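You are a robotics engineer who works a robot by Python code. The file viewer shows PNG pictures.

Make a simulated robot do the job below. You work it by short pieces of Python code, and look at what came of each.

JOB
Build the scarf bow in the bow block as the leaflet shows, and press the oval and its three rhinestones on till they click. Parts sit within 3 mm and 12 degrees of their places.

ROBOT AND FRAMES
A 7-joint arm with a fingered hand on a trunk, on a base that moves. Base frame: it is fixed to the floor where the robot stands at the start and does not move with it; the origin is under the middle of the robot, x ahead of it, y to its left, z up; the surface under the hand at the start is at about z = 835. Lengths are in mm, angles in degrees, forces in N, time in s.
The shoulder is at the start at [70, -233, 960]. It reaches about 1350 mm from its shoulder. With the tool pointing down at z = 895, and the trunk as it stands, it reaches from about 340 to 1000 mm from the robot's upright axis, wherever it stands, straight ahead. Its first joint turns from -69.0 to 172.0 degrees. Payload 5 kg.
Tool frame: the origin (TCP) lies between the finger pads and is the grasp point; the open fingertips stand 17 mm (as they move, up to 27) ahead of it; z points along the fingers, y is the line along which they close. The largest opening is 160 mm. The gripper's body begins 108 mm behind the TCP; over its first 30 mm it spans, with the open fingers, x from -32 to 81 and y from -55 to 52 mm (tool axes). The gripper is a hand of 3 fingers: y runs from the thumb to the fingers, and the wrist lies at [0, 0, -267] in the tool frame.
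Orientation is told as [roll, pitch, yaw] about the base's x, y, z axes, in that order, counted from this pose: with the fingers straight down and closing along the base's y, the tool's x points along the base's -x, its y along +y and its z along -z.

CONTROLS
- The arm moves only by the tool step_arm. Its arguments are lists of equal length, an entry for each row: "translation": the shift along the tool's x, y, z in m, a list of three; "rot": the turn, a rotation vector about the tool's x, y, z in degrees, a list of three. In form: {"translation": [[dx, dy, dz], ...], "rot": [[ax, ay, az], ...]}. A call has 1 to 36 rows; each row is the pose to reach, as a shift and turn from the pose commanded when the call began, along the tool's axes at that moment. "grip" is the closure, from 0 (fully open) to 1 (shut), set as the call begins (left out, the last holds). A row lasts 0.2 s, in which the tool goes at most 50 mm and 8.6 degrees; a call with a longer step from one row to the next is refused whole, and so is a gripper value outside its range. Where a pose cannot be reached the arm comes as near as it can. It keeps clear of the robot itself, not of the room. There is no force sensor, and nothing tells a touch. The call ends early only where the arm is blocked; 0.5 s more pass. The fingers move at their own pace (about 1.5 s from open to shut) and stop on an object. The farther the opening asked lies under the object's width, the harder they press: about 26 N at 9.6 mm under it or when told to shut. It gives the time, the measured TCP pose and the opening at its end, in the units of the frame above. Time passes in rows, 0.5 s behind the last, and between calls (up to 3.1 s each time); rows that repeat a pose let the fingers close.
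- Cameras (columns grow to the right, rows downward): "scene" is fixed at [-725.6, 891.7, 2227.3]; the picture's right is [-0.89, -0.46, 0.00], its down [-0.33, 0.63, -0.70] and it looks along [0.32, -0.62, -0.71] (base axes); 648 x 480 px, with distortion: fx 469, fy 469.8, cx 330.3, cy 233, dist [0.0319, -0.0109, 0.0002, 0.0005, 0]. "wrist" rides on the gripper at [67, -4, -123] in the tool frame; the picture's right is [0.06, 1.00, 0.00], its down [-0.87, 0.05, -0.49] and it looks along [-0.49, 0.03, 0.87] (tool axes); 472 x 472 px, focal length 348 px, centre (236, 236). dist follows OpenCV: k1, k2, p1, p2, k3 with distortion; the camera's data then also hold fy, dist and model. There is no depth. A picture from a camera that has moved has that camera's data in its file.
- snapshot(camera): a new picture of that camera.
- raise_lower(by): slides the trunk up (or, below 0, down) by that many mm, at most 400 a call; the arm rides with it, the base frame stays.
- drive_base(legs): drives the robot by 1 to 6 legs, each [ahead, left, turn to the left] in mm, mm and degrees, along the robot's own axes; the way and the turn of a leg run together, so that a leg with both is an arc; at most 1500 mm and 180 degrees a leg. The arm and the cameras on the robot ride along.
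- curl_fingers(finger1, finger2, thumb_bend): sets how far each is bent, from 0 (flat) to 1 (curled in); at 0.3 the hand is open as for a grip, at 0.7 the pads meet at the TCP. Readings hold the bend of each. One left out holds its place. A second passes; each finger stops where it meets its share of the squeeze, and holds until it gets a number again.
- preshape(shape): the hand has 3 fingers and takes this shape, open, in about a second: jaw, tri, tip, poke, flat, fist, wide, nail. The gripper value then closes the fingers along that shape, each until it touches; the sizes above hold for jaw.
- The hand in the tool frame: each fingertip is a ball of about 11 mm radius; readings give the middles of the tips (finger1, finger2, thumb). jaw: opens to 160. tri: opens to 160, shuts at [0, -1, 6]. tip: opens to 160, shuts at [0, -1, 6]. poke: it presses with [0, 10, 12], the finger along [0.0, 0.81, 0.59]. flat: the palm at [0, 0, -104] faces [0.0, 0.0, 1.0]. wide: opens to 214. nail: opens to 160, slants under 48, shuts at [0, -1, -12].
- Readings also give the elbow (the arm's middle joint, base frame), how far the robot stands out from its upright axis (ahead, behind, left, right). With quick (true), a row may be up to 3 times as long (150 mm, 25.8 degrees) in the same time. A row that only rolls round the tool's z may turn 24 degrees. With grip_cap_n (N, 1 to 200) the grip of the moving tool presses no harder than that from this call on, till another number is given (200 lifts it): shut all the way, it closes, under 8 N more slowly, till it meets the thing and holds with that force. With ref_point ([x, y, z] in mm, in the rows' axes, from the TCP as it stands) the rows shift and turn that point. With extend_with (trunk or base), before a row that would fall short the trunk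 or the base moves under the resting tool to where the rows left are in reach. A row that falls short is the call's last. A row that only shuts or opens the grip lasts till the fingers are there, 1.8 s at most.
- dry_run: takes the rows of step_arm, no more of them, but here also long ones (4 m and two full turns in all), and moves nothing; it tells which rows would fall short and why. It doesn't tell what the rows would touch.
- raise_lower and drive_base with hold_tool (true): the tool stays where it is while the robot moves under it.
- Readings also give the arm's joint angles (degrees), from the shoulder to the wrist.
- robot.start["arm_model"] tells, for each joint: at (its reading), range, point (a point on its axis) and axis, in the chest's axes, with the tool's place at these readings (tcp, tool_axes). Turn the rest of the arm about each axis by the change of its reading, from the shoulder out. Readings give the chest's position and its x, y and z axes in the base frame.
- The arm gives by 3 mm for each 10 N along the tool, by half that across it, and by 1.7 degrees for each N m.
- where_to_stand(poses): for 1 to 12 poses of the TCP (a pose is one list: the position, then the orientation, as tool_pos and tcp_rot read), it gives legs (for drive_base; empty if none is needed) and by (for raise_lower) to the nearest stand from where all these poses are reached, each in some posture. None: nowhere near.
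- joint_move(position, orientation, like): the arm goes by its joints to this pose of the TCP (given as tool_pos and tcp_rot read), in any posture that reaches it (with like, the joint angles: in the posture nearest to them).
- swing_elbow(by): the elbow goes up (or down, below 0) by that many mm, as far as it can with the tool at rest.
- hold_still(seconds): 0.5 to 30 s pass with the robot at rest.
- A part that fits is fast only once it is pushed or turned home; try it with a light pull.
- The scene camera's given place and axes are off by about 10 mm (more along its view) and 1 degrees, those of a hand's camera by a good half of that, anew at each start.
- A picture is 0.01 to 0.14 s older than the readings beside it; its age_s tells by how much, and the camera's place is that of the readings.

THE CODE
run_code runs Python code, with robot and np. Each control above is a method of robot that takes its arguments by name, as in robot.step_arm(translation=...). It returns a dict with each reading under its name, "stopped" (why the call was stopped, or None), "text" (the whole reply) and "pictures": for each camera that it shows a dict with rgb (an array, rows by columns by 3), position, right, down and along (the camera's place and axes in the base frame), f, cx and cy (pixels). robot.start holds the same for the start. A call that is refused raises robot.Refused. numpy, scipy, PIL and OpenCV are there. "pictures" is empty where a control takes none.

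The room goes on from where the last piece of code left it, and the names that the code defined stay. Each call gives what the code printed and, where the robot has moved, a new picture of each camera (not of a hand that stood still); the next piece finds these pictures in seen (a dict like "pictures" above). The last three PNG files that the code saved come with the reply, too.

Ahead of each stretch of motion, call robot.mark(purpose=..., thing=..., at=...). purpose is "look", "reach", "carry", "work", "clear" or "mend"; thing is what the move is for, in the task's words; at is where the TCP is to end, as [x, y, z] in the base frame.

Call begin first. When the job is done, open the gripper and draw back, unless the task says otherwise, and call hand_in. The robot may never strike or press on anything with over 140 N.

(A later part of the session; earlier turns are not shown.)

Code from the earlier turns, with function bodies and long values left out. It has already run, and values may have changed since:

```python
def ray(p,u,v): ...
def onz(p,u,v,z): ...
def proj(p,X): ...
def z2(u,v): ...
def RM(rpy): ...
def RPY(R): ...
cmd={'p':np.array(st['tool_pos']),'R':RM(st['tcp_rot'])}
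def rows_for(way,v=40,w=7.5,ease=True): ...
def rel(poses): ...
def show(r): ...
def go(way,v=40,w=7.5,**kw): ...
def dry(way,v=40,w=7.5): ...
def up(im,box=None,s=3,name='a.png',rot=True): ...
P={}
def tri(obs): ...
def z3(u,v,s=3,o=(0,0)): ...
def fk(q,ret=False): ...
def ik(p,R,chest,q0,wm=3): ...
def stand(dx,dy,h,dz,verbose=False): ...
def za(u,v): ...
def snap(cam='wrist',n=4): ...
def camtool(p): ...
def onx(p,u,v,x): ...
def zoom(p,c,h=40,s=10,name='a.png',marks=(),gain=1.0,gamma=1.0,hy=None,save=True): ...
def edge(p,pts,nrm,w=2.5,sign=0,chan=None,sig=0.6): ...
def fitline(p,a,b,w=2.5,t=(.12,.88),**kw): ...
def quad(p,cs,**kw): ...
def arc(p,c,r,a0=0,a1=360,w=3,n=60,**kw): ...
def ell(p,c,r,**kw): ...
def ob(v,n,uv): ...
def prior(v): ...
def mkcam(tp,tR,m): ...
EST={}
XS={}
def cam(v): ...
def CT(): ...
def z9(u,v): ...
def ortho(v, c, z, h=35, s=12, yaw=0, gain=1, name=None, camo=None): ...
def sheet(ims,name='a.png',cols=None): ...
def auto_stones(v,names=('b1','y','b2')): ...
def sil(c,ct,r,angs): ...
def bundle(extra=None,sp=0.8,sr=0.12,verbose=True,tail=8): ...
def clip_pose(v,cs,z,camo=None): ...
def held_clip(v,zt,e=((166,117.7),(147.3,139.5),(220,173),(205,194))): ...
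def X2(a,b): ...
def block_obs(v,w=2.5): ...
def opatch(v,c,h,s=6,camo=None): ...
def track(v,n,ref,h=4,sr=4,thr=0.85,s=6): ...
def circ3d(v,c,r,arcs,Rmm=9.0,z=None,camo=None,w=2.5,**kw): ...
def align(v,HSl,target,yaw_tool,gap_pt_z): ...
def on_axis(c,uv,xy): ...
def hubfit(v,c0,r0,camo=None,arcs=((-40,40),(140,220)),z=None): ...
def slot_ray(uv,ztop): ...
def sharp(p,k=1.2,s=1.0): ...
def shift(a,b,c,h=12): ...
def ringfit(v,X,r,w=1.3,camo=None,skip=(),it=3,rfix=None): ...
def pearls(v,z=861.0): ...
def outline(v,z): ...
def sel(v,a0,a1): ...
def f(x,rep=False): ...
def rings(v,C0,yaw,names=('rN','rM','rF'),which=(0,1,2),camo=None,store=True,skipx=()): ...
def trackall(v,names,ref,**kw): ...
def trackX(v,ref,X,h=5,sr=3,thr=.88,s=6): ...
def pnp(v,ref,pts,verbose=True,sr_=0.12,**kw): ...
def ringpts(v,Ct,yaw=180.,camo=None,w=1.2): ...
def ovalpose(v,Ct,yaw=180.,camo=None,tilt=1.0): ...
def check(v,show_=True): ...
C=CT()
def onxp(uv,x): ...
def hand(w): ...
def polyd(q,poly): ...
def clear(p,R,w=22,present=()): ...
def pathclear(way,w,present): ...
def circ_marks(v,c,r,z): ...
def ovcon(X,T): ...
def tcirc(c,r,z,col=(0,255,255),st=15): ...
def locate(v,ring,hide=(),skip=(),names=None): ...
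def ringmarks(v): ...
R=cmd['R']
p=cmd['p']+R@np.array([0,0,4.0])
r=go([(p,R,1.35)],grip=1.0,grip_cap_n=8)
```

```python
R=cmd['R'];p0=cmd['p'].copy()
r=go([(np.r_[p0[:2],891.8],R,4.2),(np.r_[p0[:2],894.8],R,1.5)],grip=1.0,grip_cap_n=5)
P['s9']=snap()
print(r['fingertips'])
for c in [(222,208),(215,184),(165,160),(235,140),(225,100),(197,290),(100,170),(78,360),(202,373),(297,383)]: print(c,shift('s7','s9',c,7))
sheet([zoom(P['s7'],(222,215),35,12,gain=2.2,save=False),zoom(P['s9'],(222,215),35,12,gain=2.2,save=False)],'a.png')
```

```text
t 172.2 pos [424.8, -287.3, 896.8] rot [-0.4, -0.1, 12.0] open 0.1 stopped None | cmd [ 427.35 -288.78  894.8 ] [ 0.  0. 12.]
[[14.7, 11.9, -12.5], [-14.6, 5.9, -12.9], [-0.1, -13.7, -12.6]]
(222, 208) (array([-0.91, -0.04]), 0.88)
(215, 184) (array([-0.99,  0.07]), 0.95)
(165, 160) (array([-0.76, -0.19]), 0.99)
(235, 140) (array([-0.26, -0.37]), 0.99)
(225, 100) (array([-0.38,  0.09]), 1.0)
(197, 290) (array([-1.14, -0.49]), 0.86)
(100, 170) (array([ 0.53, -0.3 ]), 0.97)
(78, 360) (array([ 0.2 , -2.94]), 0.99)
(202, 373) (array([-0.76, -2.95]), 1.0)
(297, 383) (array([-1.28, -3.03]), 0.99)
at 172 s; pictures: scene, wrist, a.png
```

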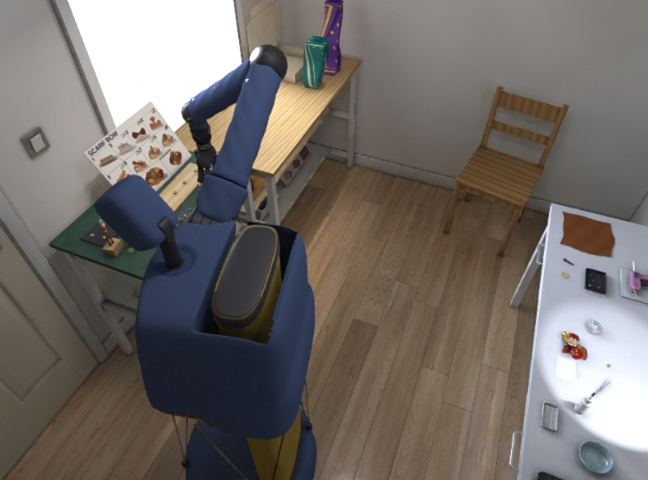

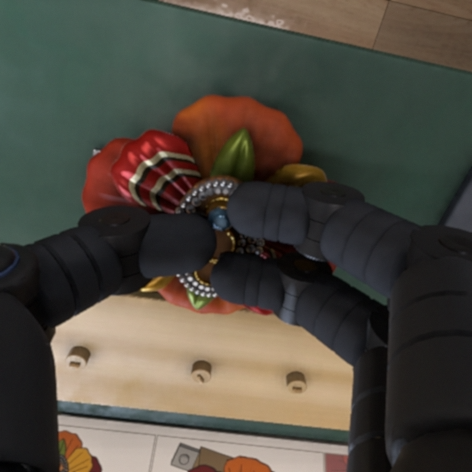

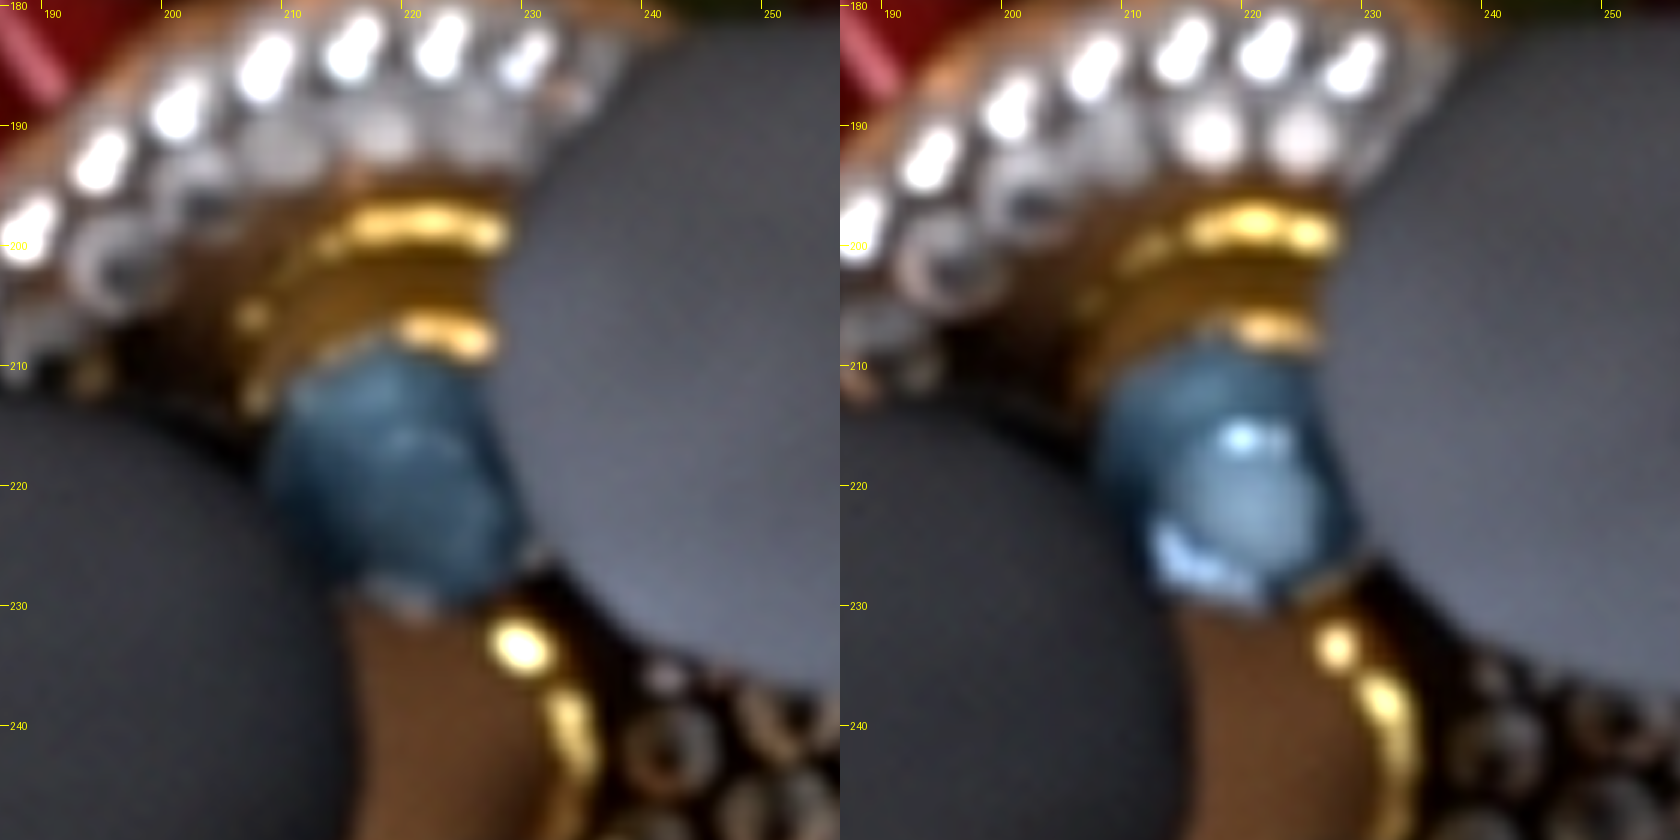

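```python
R=cmd['R'];p0=cmd['p'].copy()
r=go([(np.r_[p0[:2],891.9],R,1.5)])
P['s10']=snap(n=2)
for c in [(215,184),(165,160),(78,360),(202,373),(297,383)]: print(c,shift('s7','s10',c,7))
robot.mark(purpose='clear',thing='blue rhinestone',at=[425.8,-286.5,914.0])
p=cmd['p'].copy()
r=go([(p+[0,0,.6],R),(p+[0,0,1.2],R),(p+[0,0,7],R,6),(p+[0,0,21],R,8)],grip=0.87)
P['s11']=snap()
q=locate('s11','qM')
zoom(P['s11'],(220,205),65,8,'a.png',gain=1.6,marks=ringmarks('s11'))
```

```text
t 173.1 pos [425.7, -286.2, 893.9] rot [-0.4, -0.1, 12.0] open 0.2 stopped None | cmd [ 427.35 -288.78  891.9 ] [ 0.  0. 12.]
(215, 184) (array([-1.03,  0.24]), 0.94)
(165, 160) (array([-1.49,  0.29]), 0.99)
(78, 360) (array([-0.19, -0.18]), 0.99)
(202, 373) (array([-0.37, -0.27]), 0.99)
(297, 383) (array([-0.47, -0.37]), 0.99)
t 175.6 pos [425.4, -288.1, 914.4] rot [-0.4, -0.1, 12.0] open 20.3 stopped None | cmd [ 427.35 -288.78  912.9 ] [ 0.  0. 12.]
s11 n 19 est-cmd [-0.8   1.93  0.58] pos [ 426.55 -286.85  913.48] [-0.34  0.01 11.84] res px {'u9': [0.0, 0.9], 'u12': [-0.6, -0.6], 'k2': [0.8, -0.3]}
  used ['pl0', 'pl1', 'pl2', 'u0', 'u1', 'u3', 'u4', 'u6', 'u7', 'u8', 'u9', 'u10', 'u12', 'k1', 'k2', 'peg', 'pl6', 'pl7', 'pl9']
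  ring in tool [-7.13 -1.61 18.96]
a.png origin (155, 140) scale 8
at 176 s; pictures: scene, wrist, a.png
```

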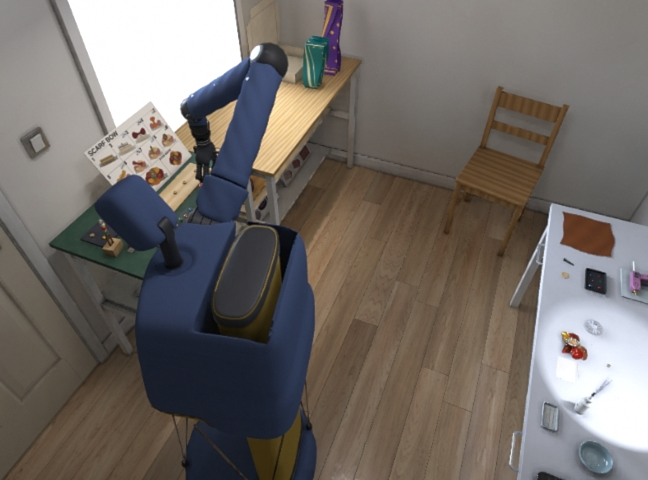

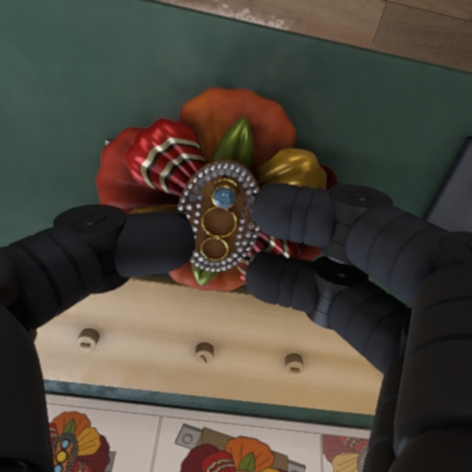

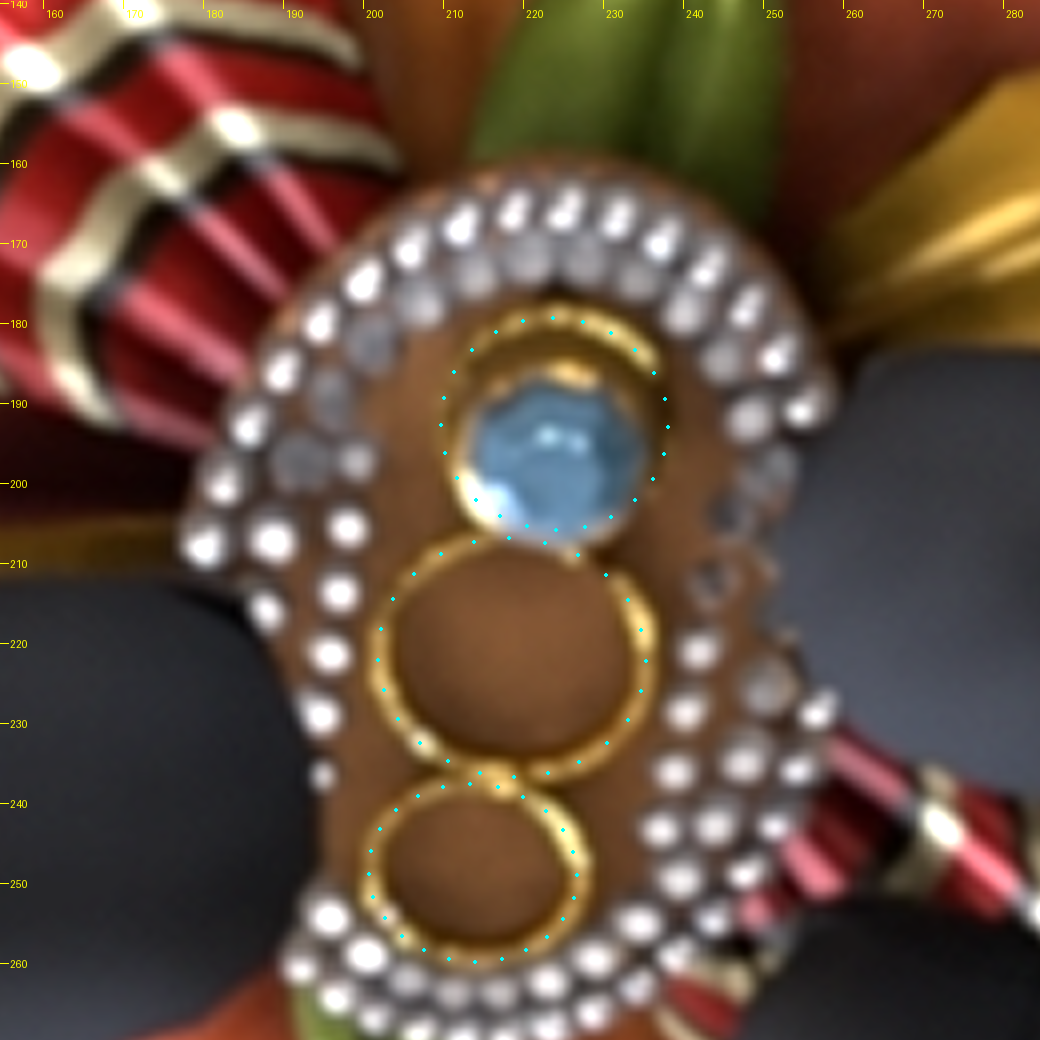

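```python
OFFL=np.array([-0.8,1.9,1.3])
R=RM([0,0,22]);SX=np.array([7.7,0.2,0]);g=np.r_[XS['y'][:2],845.0]-R@SX-OFFL
way=[((598,-35,914),RM([0,0,13]),46),((650,68,904),RM([0,0,17]),42),((652,128,882),R,30),(g+[1,-1.5,26],R,18),(g+[0,0,17],R,10)]
print(g,pathclear(way+[(g+OFFL,R)],21,('b1',)))
robot.mark(purpose='reach',thing='yellow rhinestone',at=[float(g[0]),float(g[1]),845.0])
r=go(way)
P['t1']=snap()
auto_stones('t1',('b1','y'))
print(r['fingertips'],'matB',proj(cam('t1'),XS['matB']))
bundle(extra=ovcon,tail=1,verbose=False)
tp,tR=EST['t1'];print('y in tool',tR.T@(XS['y']-tp),tp,RPY(tR),tp-cmd['p'])
up(np.clip(P['t1']['rgb']*1.3,0,255).astype(np.uint8),None,2,'a.png',rot=False)
```

```text
[643.93 148.37 843.7 ] {'block': (19.3, 'f1', [643.0, 150.0, 845.0]), 'pin': (18.6, 'cam', [643.0, 150.0, 845.0]), 'peg': (20.0, 'f2', [643.0, 150.0, 845.0]), 'leaflet': (22.3, 'thumb', [646.0, 59.0, 905.0]), 'b1': (24.6, 'thumb', [643.0, 150.0, 845.0])}
t 179.2 pos [643.7, 151.2, 862.3] rot [-0.3, 0.1, 21.6] open 20.3 stopped None | cmd [643.93 148.37 860.7 ] [ 0.  0. 22.]
t1 b1 [122.28 113.43] [122.12 114.55] (27.058279037475586, 32.18603515625)
t1 y [222.76 198.1 ] [222.93 199.73] (30.4826602935791, 32.44940948486328)
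[[14.8, 21.2, -10.9], [-15.1, 19.9, -12.0], [-0.1, -22.2, -13.5]] matB [328.84 155.35]
mount [ 2.22  4.2  -4.85  0.    0.41  0.19 -0.04] +- [0.3  0.27 0.41 0.07 0.06 0.05 0.09] cost 187.3
y in tool [ 7.71 -0.02 11.85] [643.06 150.51 861.96] [-0.28  0.06 21.71] [-0.87  2.14  1.26]
at 179 s; pictures: scene, wrist, a.png
```

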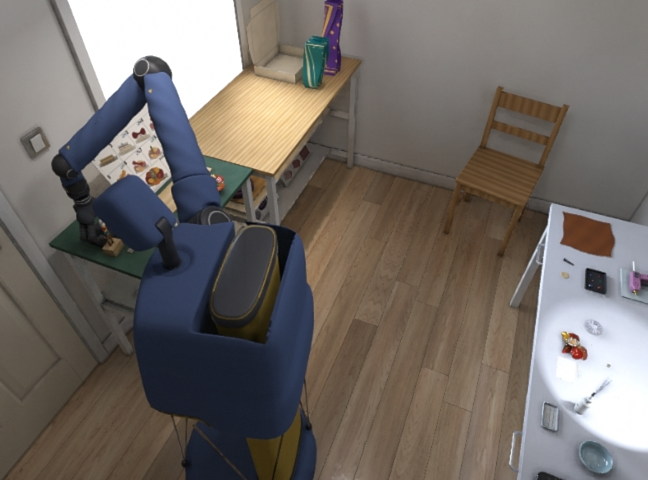

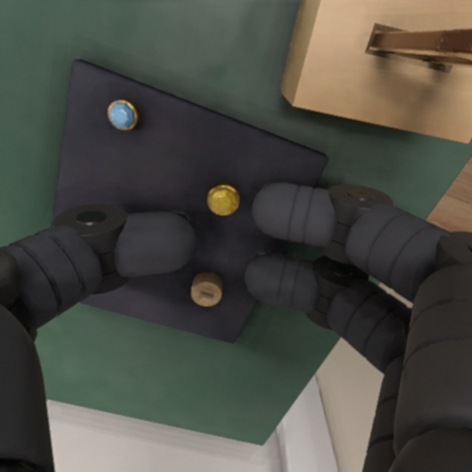

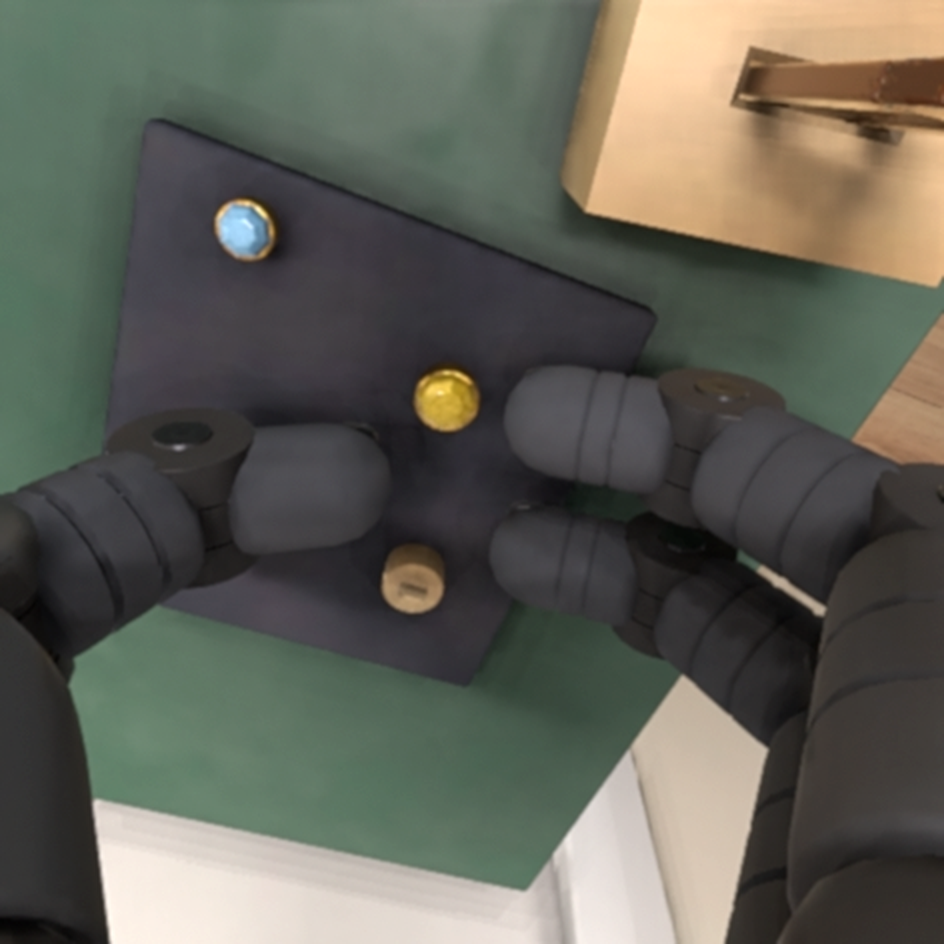

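```python
p,R=align('t1',np.array([7.7,0.0,0]),XS['y'],21.71,844.8);print(p,RPY(R))
r=go([(p+[0,0,6],R,12),(p,R,6)])
P['t2']=snap()
auto_stones('t2',('b1','y'))
bundle(extra=ovcon,tail=1,verbose=False)
tp,tR=EST['t2'];print('y in tool',tR.T@(XS['y']-tp),tp,RPY(tR),tp-cmd['p'])
zoom(P['t2'],(222,225),60,6,'a.png',gain=2.0)
```

```text
[643.94 148.29 843.53] [ 0.  0. 22.]
t 180.2 pos [642.0, 148.8, 844.4] rot [-0.2, 0.0, 21.5] open 20.3 stopped None | cmd [643.94 148.29 843.53] [ 0.  0. 22.]
t2 b1 [112.02 128.06] [110.05 125.59] (30.338077545166016, 35.77759552001953)
t2 y [225.   220.08] [224.02 218.95] (32.95690155029297, 35.855430603027344)
mount [ 2.19  4.19 -4.83  0.01  0.41  0.19 -0.04] +- [0.3  0.26 0.41 0.07 0.06 0.05 0.1 ] cost 188.4
y in tool [ 7.49  0.84 -6.27] [643.15 149.48 843.91] [-0.27  0.09 21.62] [-0.79  1.19  0.38]
a.png origin (162, 165) scale 6
at 180 s; pictures: scene, wrist, a.png
```

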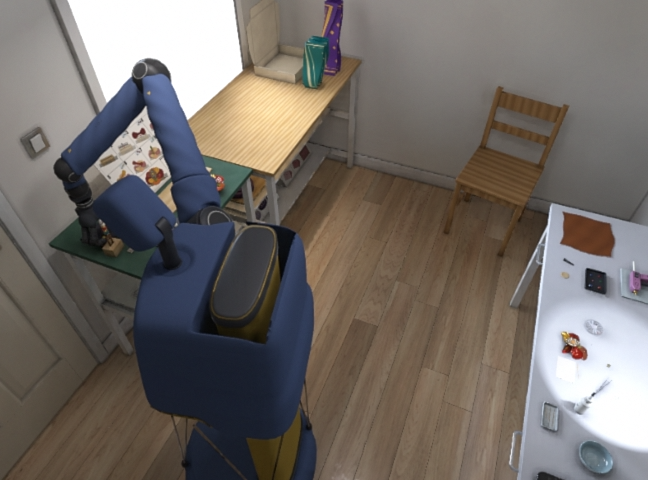

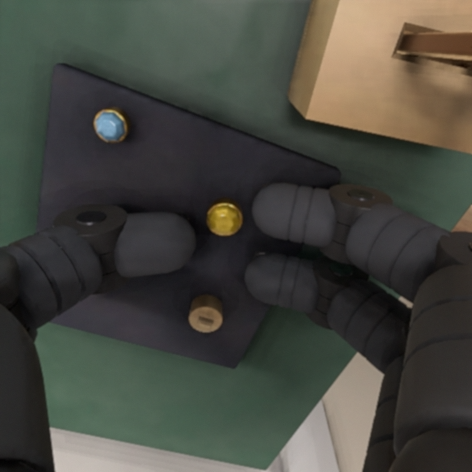

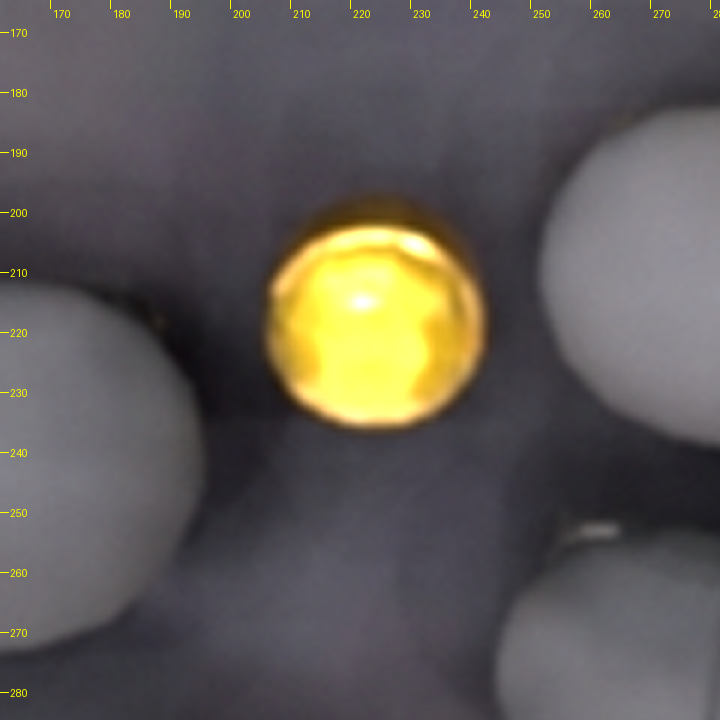

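```python
R=cmd['R'];p=cmd['p']+R@np.array([-0.1,0.7,-0.8])
r=go([(p,R)]*6,grip=1.0,grip_cap_n=5)
P['t3']=snap()
print(r['fingertips'])
sheet([zoom(P['t2'],(222,222),35,12,gain=1.8,save=False),zoom(P['t3'],(222,222),35,12,gain=1.8,save=False)],'a.png')
```

```text
t 181.5 pos [642.7, 150.6, 845.2] rot [-0.2, 0.1, 21.6] open 3.4 stopped None | cmd [643.77 148.98 844.33] [ 0.  0. 22.]
[[15.4, 12.9, -11.0], [-14.8, 8.7, -12.5], [0.3, -15.0, -12.7]]
at 182 s; pictures: scene, wrist, a.png
```

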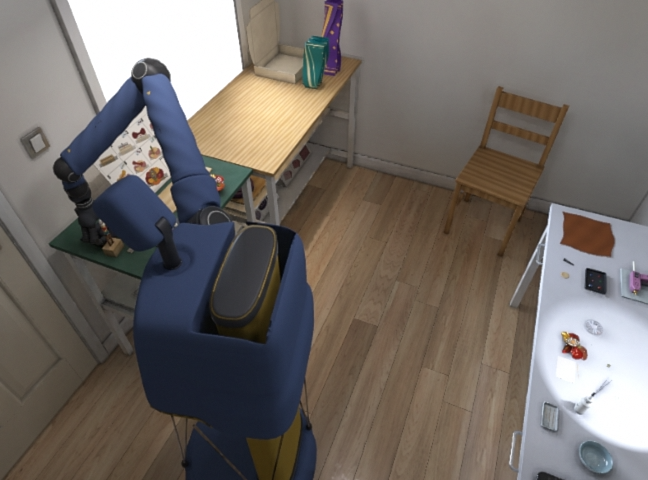

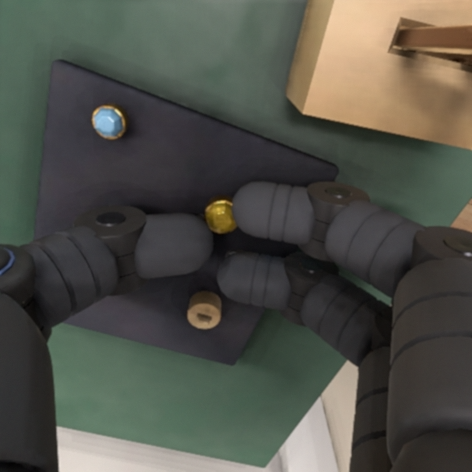

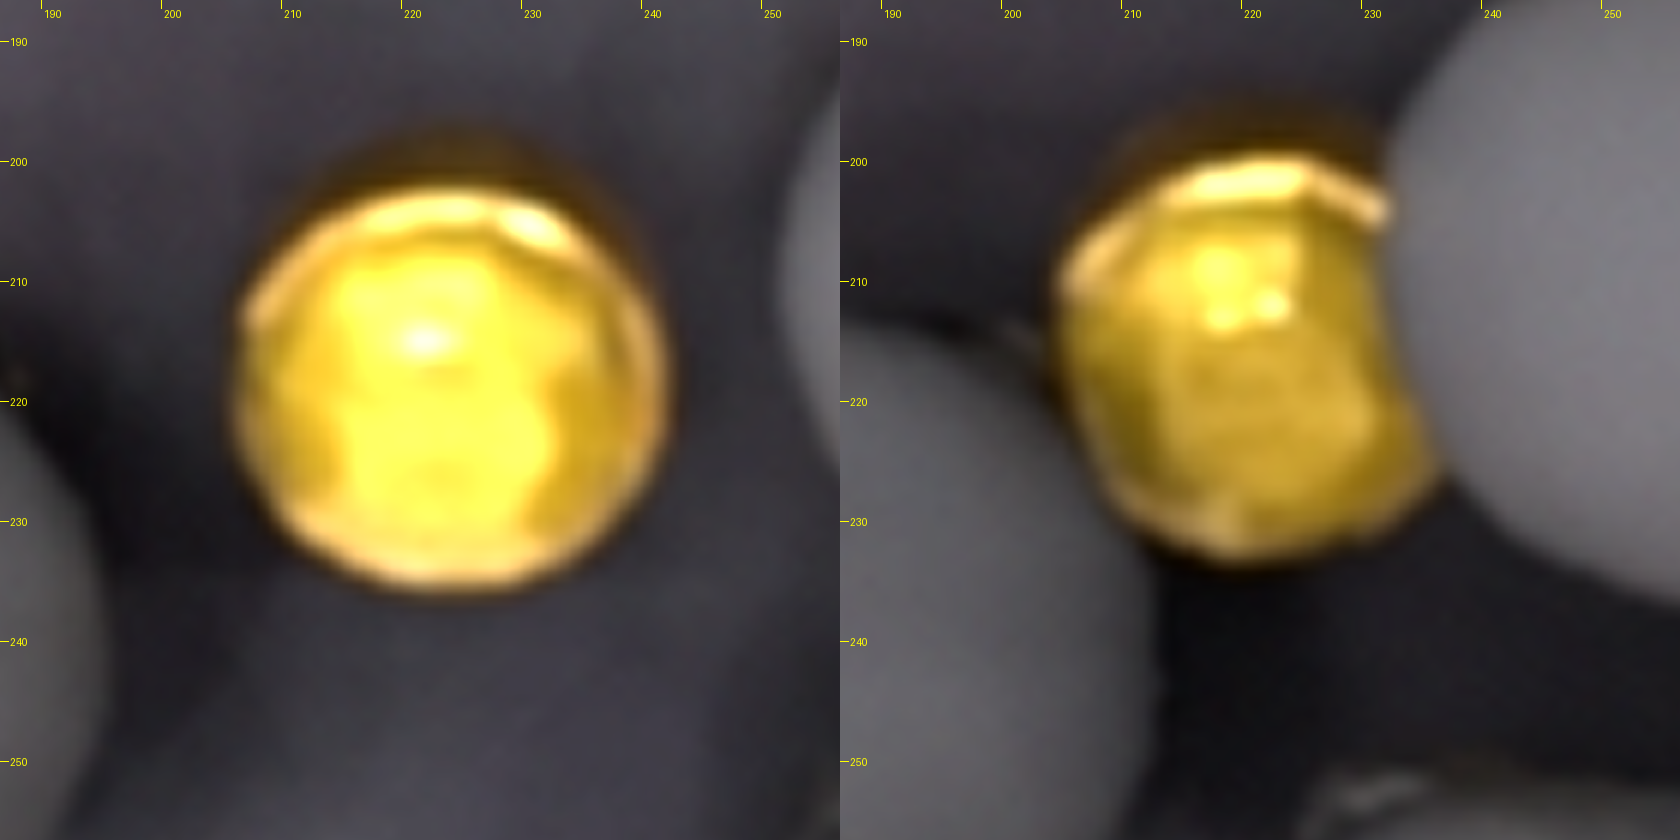

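```python
robot.mark(purpose='carry',thing='yellow rhinestone',at=[441.0,-289.0,895.0])
R=cmd['R'];p=cmd['p']+[0,0,8]
r=go([(p,R,2.7)])
P['t4']=snap()
print(r['fingertips'],shift('t3','t4',(219,215),12))
# hand height at the pinch, from the mat marks
c2_=cam('t2');MP_={'b1':XS['b1'],'mB':onz(c2_,339,171,842),'mA':onz(c2_,57,66,842),'mC':onz(c2_,238,366,842),'pg':onz(c2_,207,318,853),'blk':onz(c2_,308,119,875),'slot':onz(c2_,400,40,875)}
pnp('t3','t2',MP_,h=6)
tp,tR=EST['t3'];zr=(tR.T@(XS['y']-tp))[2];YT=onz(C,222.2,216.5,zr);print('rim in tool',YT)
sheet([zoom(P[v],(222,215),28,15,gain=2.0,save=False,marks=tcirc(YT,7.1,YT[2])+tcirc(YT,7.05,YT[2]+6.5,(255,0,0))) for v in['t3','t4']],'a.png')
```

```text
t 182.4 pos [642.7, 150.0, 853.3] rot [-0.2, 0.0, 21.6] open 1.8 stopped None | cmd [643.77 148.98 852.33] [ 0.  0. 22.]
[[15.5, 14.3, -10.6], [-14.6, 8.6, -12.2], [0.3, -15.0, -12.7]] (array([ 0.74, -0.4 ]), 0.92)
t3 n 7 est-cmd [-0.05  1.67  0.77] pos [643.72 150.65 845.1 ] [-0.09  0.11 21.66] res px {'mB': [0.5, 0.5]}
rim in tool [ 7.88  0.11 -5.08]
at 182 s; pictures: scene, wrist, a.png
```

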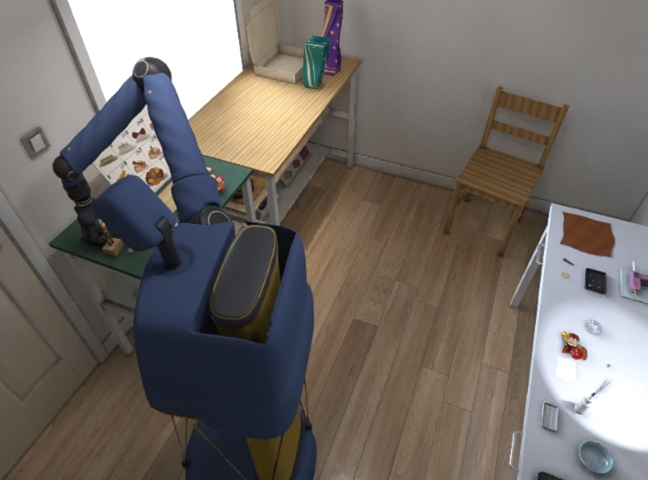

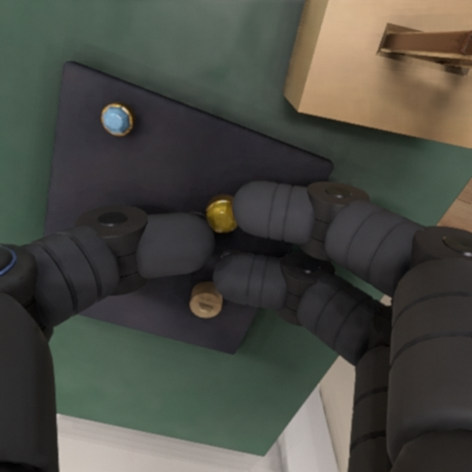

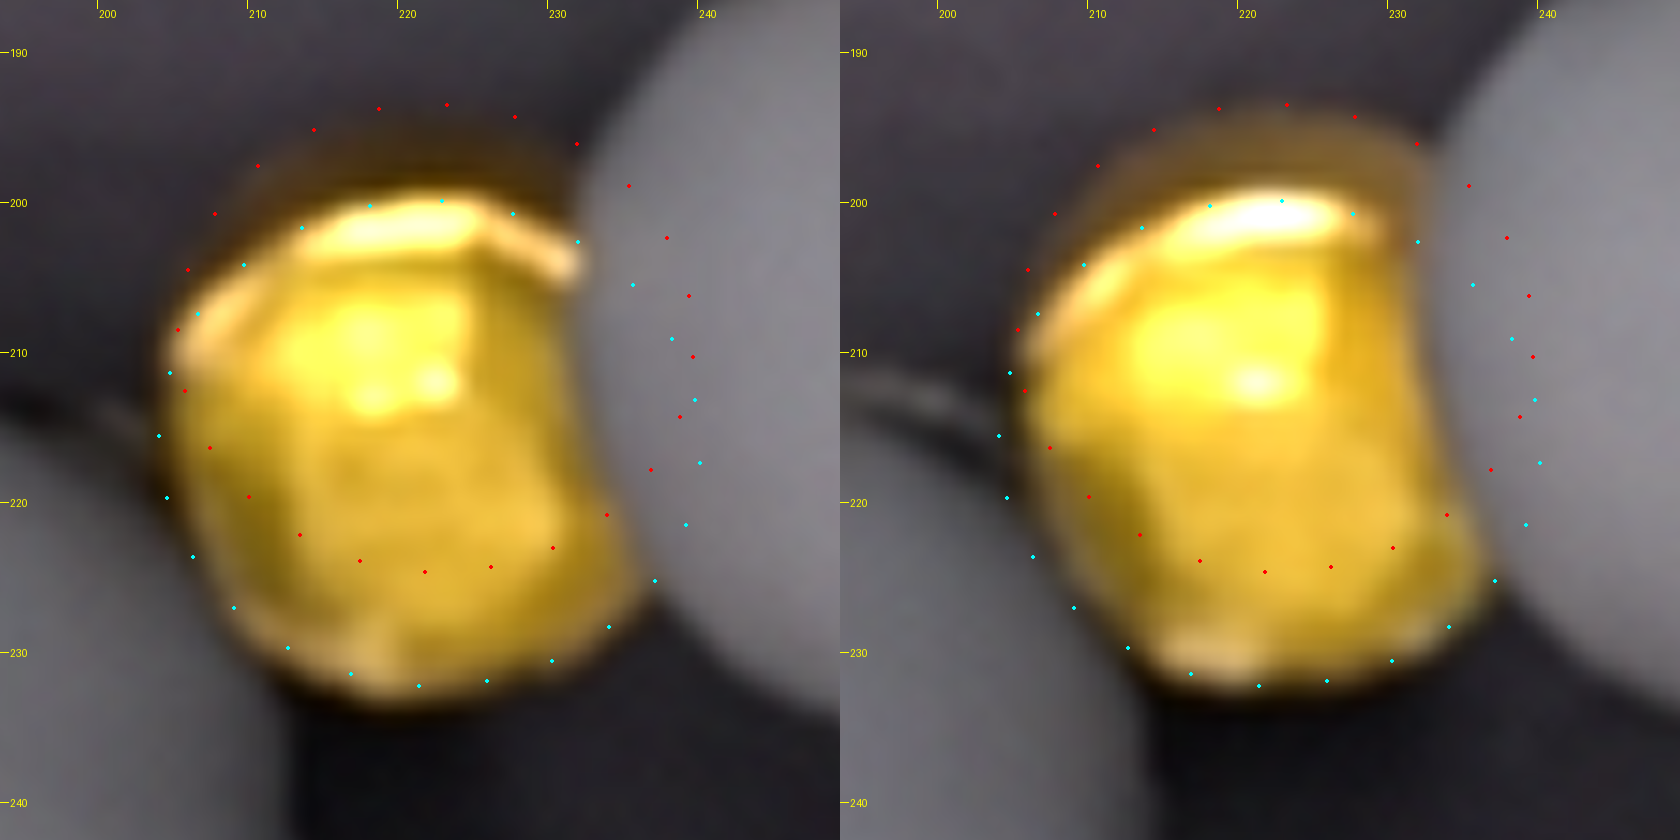

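```python
YT=np.array([8.0,0.35,-5.0]);YB=YT+[-0.2,0,6.9]
R=RM([0,0,-15]);OB_=np.array([-1.7,2.1,1.4])
hov=np.r_[XS['qM'][:2],892.8+5.0]-R@YB-OB_+[0,-0.3,0];print(hov)
way=[(cmd['p']+[1,-1,18],cmd['R'],9),((651,122,888),RM([0,0,20]),20),((644,66,906),RM([0,0,12]),30),((596,-35,914),RM([0,0,2]),40),(hov+[20,30,17],R,44),(hov+[3,4,10],R,20),(hov,R,6)]
print(pathclear(way[:4],2,('b1',)))
r=go(way)
P['t5']=snap()
print(r['fingertips'],shift('t4','t5',(219,215),12))
q=locate('t5','qM')
up(np.clip(P['t5']['rgb']*1.3,0,255).astype(np.uint8),None,2,'a.png',rot=False)
zoom(P['t5'],(218,205),50,10,'b.png',gain=1.7,marks=tcirc(YT,7.1,YT[2],(255,0,0))+ringmarks('t5'))
```

```text
[ 443.04 -291.84  898.3 ]
{'block': (21.8, 'f1', [644.0, 149.0, 857.0]), 'pin': (20.3, 'cam', [644.0, 149.0, 857.0]), 'peg': (17.6, 'f2', [644.0, 149.0, 857.0]), 'leaflet': (34.7, 'thumb', [642.0, 62.0, 906.0]), 'b1': (30.9, 'thumb', [644.0, 149.0, 857.0])}
t 186.9 pos [441.3, -289.1, 900.4] rot [-0.2, -0.1, -15.0] open 1.6 stopped None | cmd [ 443.04 -291.84  898.3 ] [  0.   0. -15.]
[[15.9, 13.2, -10.9], [-14.9, 6.8, -12.4], [-0.1, -14.6, -12.0]] (array([-4.74, -1.15]), 0.49)
t5 n 18 est-cmd [-1.07  2.93  1.46] pos [ 441.96 -288.91  899.76] [  0.3    0.04 -15.18] res px {'u0': [-0.6, -0.3], 'u3': [-0.7, -0.3], 'u6': [-0.1, -0.8], 'u7': [0.5, 1.4], 'u10': [1.3, 0.2], 'u12': [0.6, 0.0], 'u13': [0.4, 0.8], 'k1': [0.2, -1.2]}
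  used ['pl0', 'pl1', 'pl2', 'u0', 'u1', 'u3', 'u4', 'u6', 'u7', 'u8', 'u9', 'u10', 'u12', 'u13', 'k1', 'peg', 'pl3', 'pl4']
  ring in tool [ 8.27 -0.38  5.24]
b.png origin (168, 155) scale 10
at 187 s; pictures: scene, wrist, a.png, b.png
```

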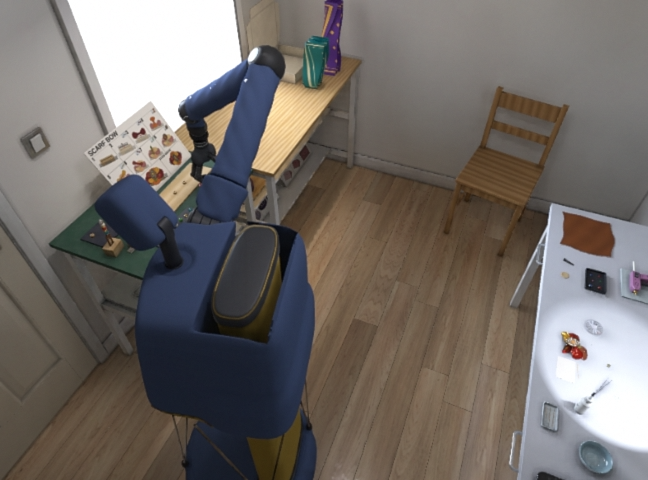

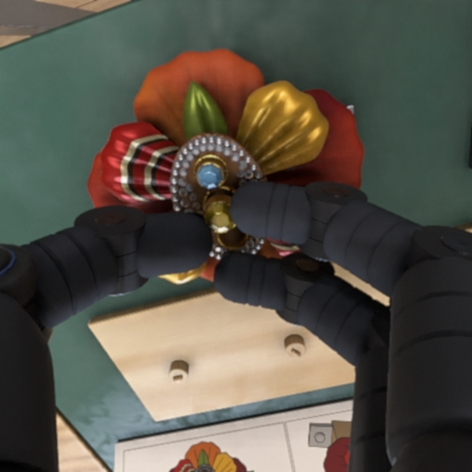

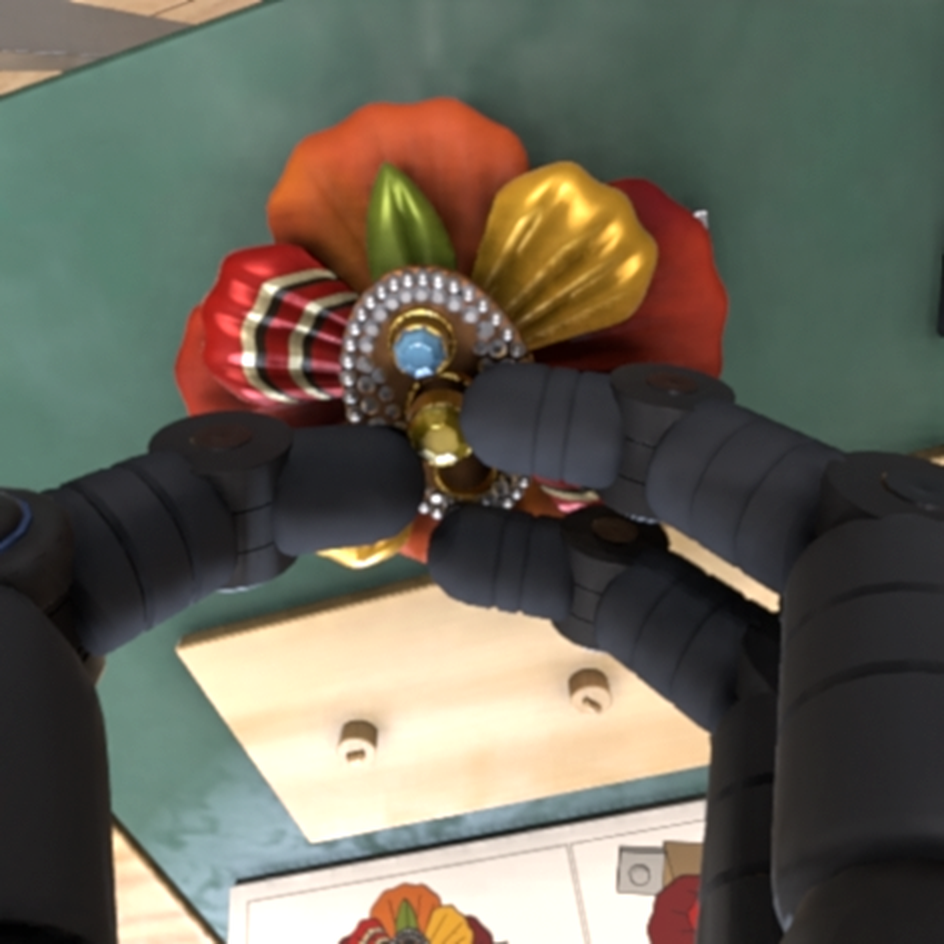

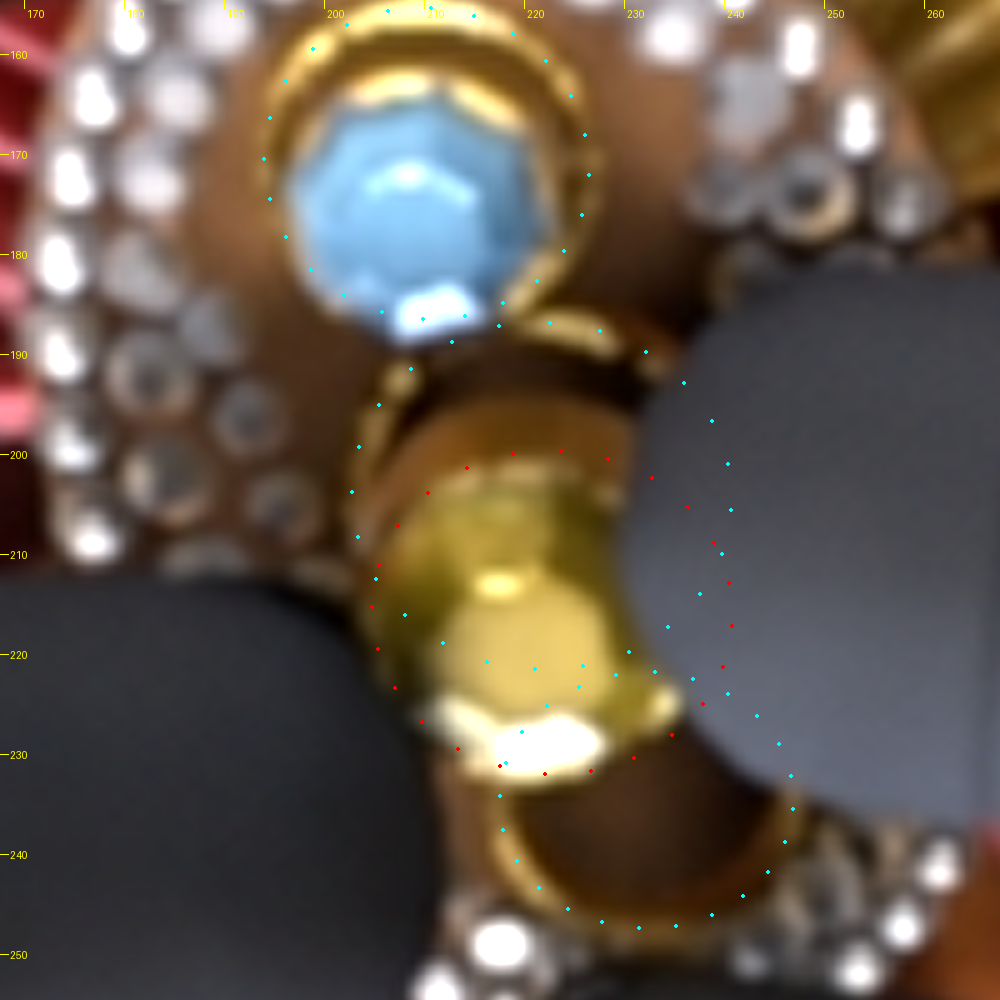

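```python
YT=onz(C,221.3,216.6,-5.0);print(YT)
R=cmd['R'];p=cmd['p']+R@np.array([0.3,0.0,2.6])
r=go([(p,R,1.4)])
P['t6']=snap()
q=locate('t6','qM')
print(r['fingertips'],shift('t5','t6',(219,215),10))
zoom(P['t6'],(220,208),42,12,'b.png',gain=2.0,marks=tcirc(YT,7.1,YT[2],(255,0,0))+ringmarks('t6'))
```

```text
[ 7.78 -0.24 -5.  ]
t 187.6 pos [440.0, -289.3, 897.0] rot [-0.3, -0.1, -15.0] open 1.6 stopped None | cmd [ 442.75 -291.77  895.7 ] [  0.   0. -15.]
t6 n 17 est-cmd [-1.57  2.52  1.61] pos [ 441.17 -289.25  897.31] [ -0.34   0.18 -15.16] res px {'pl2': [0.5, 0.3], 'u0': [-0.6, 0.1], 'u6': [-0.0, -1.1], 'u7': [0.2, 0.9], 'u9': [0.3, 0.5], 'u10': [1.4, 0.2], 'u12': [0.9, -0.9], 'u13': [-0.4, -0.5]}
  used ['pl0', 'pl1', 'pl2', 'u0', 'u1', 'u3', 'u4', 'u6', 'u7', 'u8', 'u9', 'u10', 'u12', 'u13', 'k1', 'peg', 'pl3']
  ring in tool [7.58 0.19 2.81]
[[15.9, 13.2, -10.9], [-14.9, 6.8, -12.4], [-0.1, -14.6, -12.0]] (array([0.01, 0.01]), 0.98)
b.png origin (178, 166) scale 12
at 188 s; pictures: scene, wrist, b.png
```

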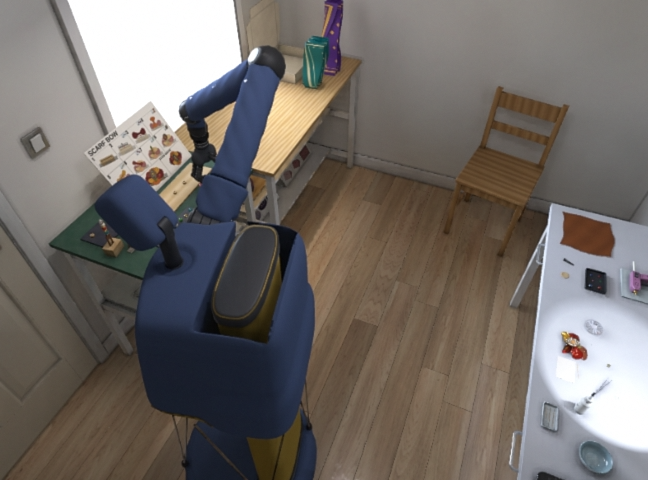

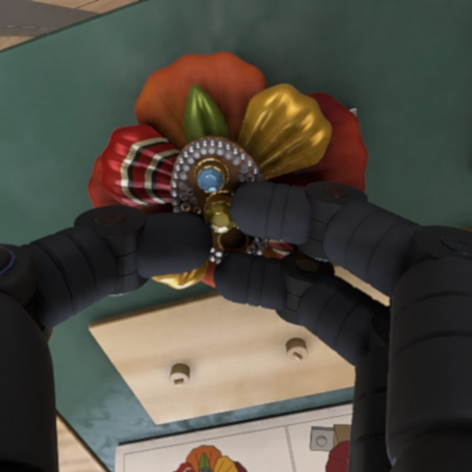

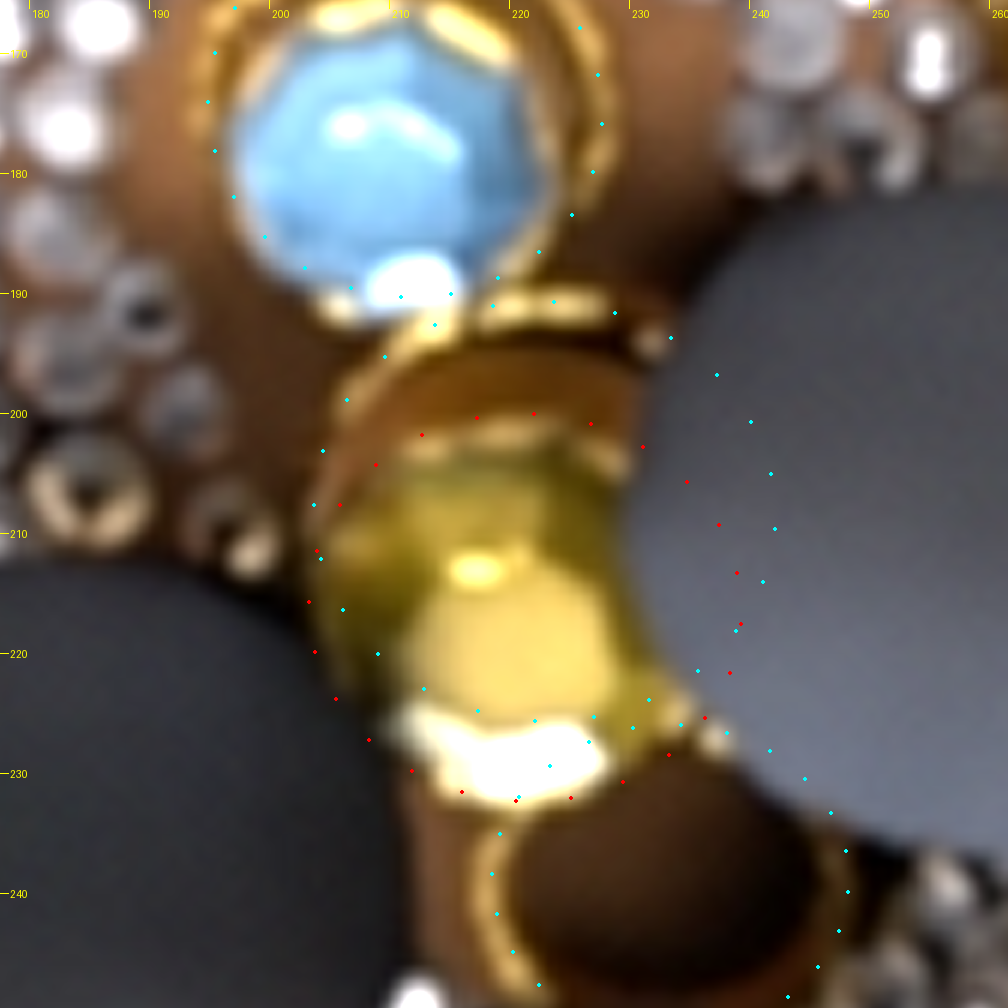

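```python
robot.mark(purpose='work',thing='yellow rhinestone',at=[441.2,-289.0,894.5])
R=cmd['R'];p0=cmd['p'].copy()
r=go([(p0+R@np.array([0,0.35,1.2]),R),(p0+R@np.array([0,0.35,7.2]),R,1.5)],grip=1.0,grip_cap_n=8)
P['t7']=snap()
q=locate('t7','qM')
print(r['fingertips'],shift('t6','t7',(219,215),10))
sheet([zoom(P['t6'],(220,208),38,11,gain=2.0,save=False),zoom(P['t7'],(220,208),38,11,gain=2.0,save=False,marks=ringmarks('t7'))],'a.png')
```

```text
t 188.9 pos [441.0, -289.4, 892.5] rot [-0.3, -0.2, -15.0] open 2.3 stopped None | cmd [ 442.84 -291.43  888.5 ] [  0.   0. -15.]
t7 n 16 est-cmd [-1.46  2.45  4.52] pos [ 441.38 -288.98  893.02] [ -0.01   0.13 -15.16] res px {'u0': [-0.6, -0.2], 'u1': [-0.6, -0.1], 'u3': [-0.6, 0.3], 'u6': [-0.0, -0.5], 'u7': [0.5, 1.3], 'u9': [0.1, 0.5], 'u10': [1.2, -0.0], 'u12': [1.1, -0.6], 'k1': [0.1, -0.9]}
  used ['pl0', 'pl1', 'pl2', 'u0', 'u1', 'u3', 'u4', 'u6', 'u7', 'u8', 'u9', 'u10', 'u12', 'u13', 'k1', 'peg']
  ring in tool [ 7.72 -0.14 -1.49]
[[14.8, 13.3, -11.4], [-15.2, 5.7, -14.3], [0.4, -15.1, -13.1]] (array([1.  , 1.81]), 0.94)
at 189 s; pictures: scene, wrist, a.png
```

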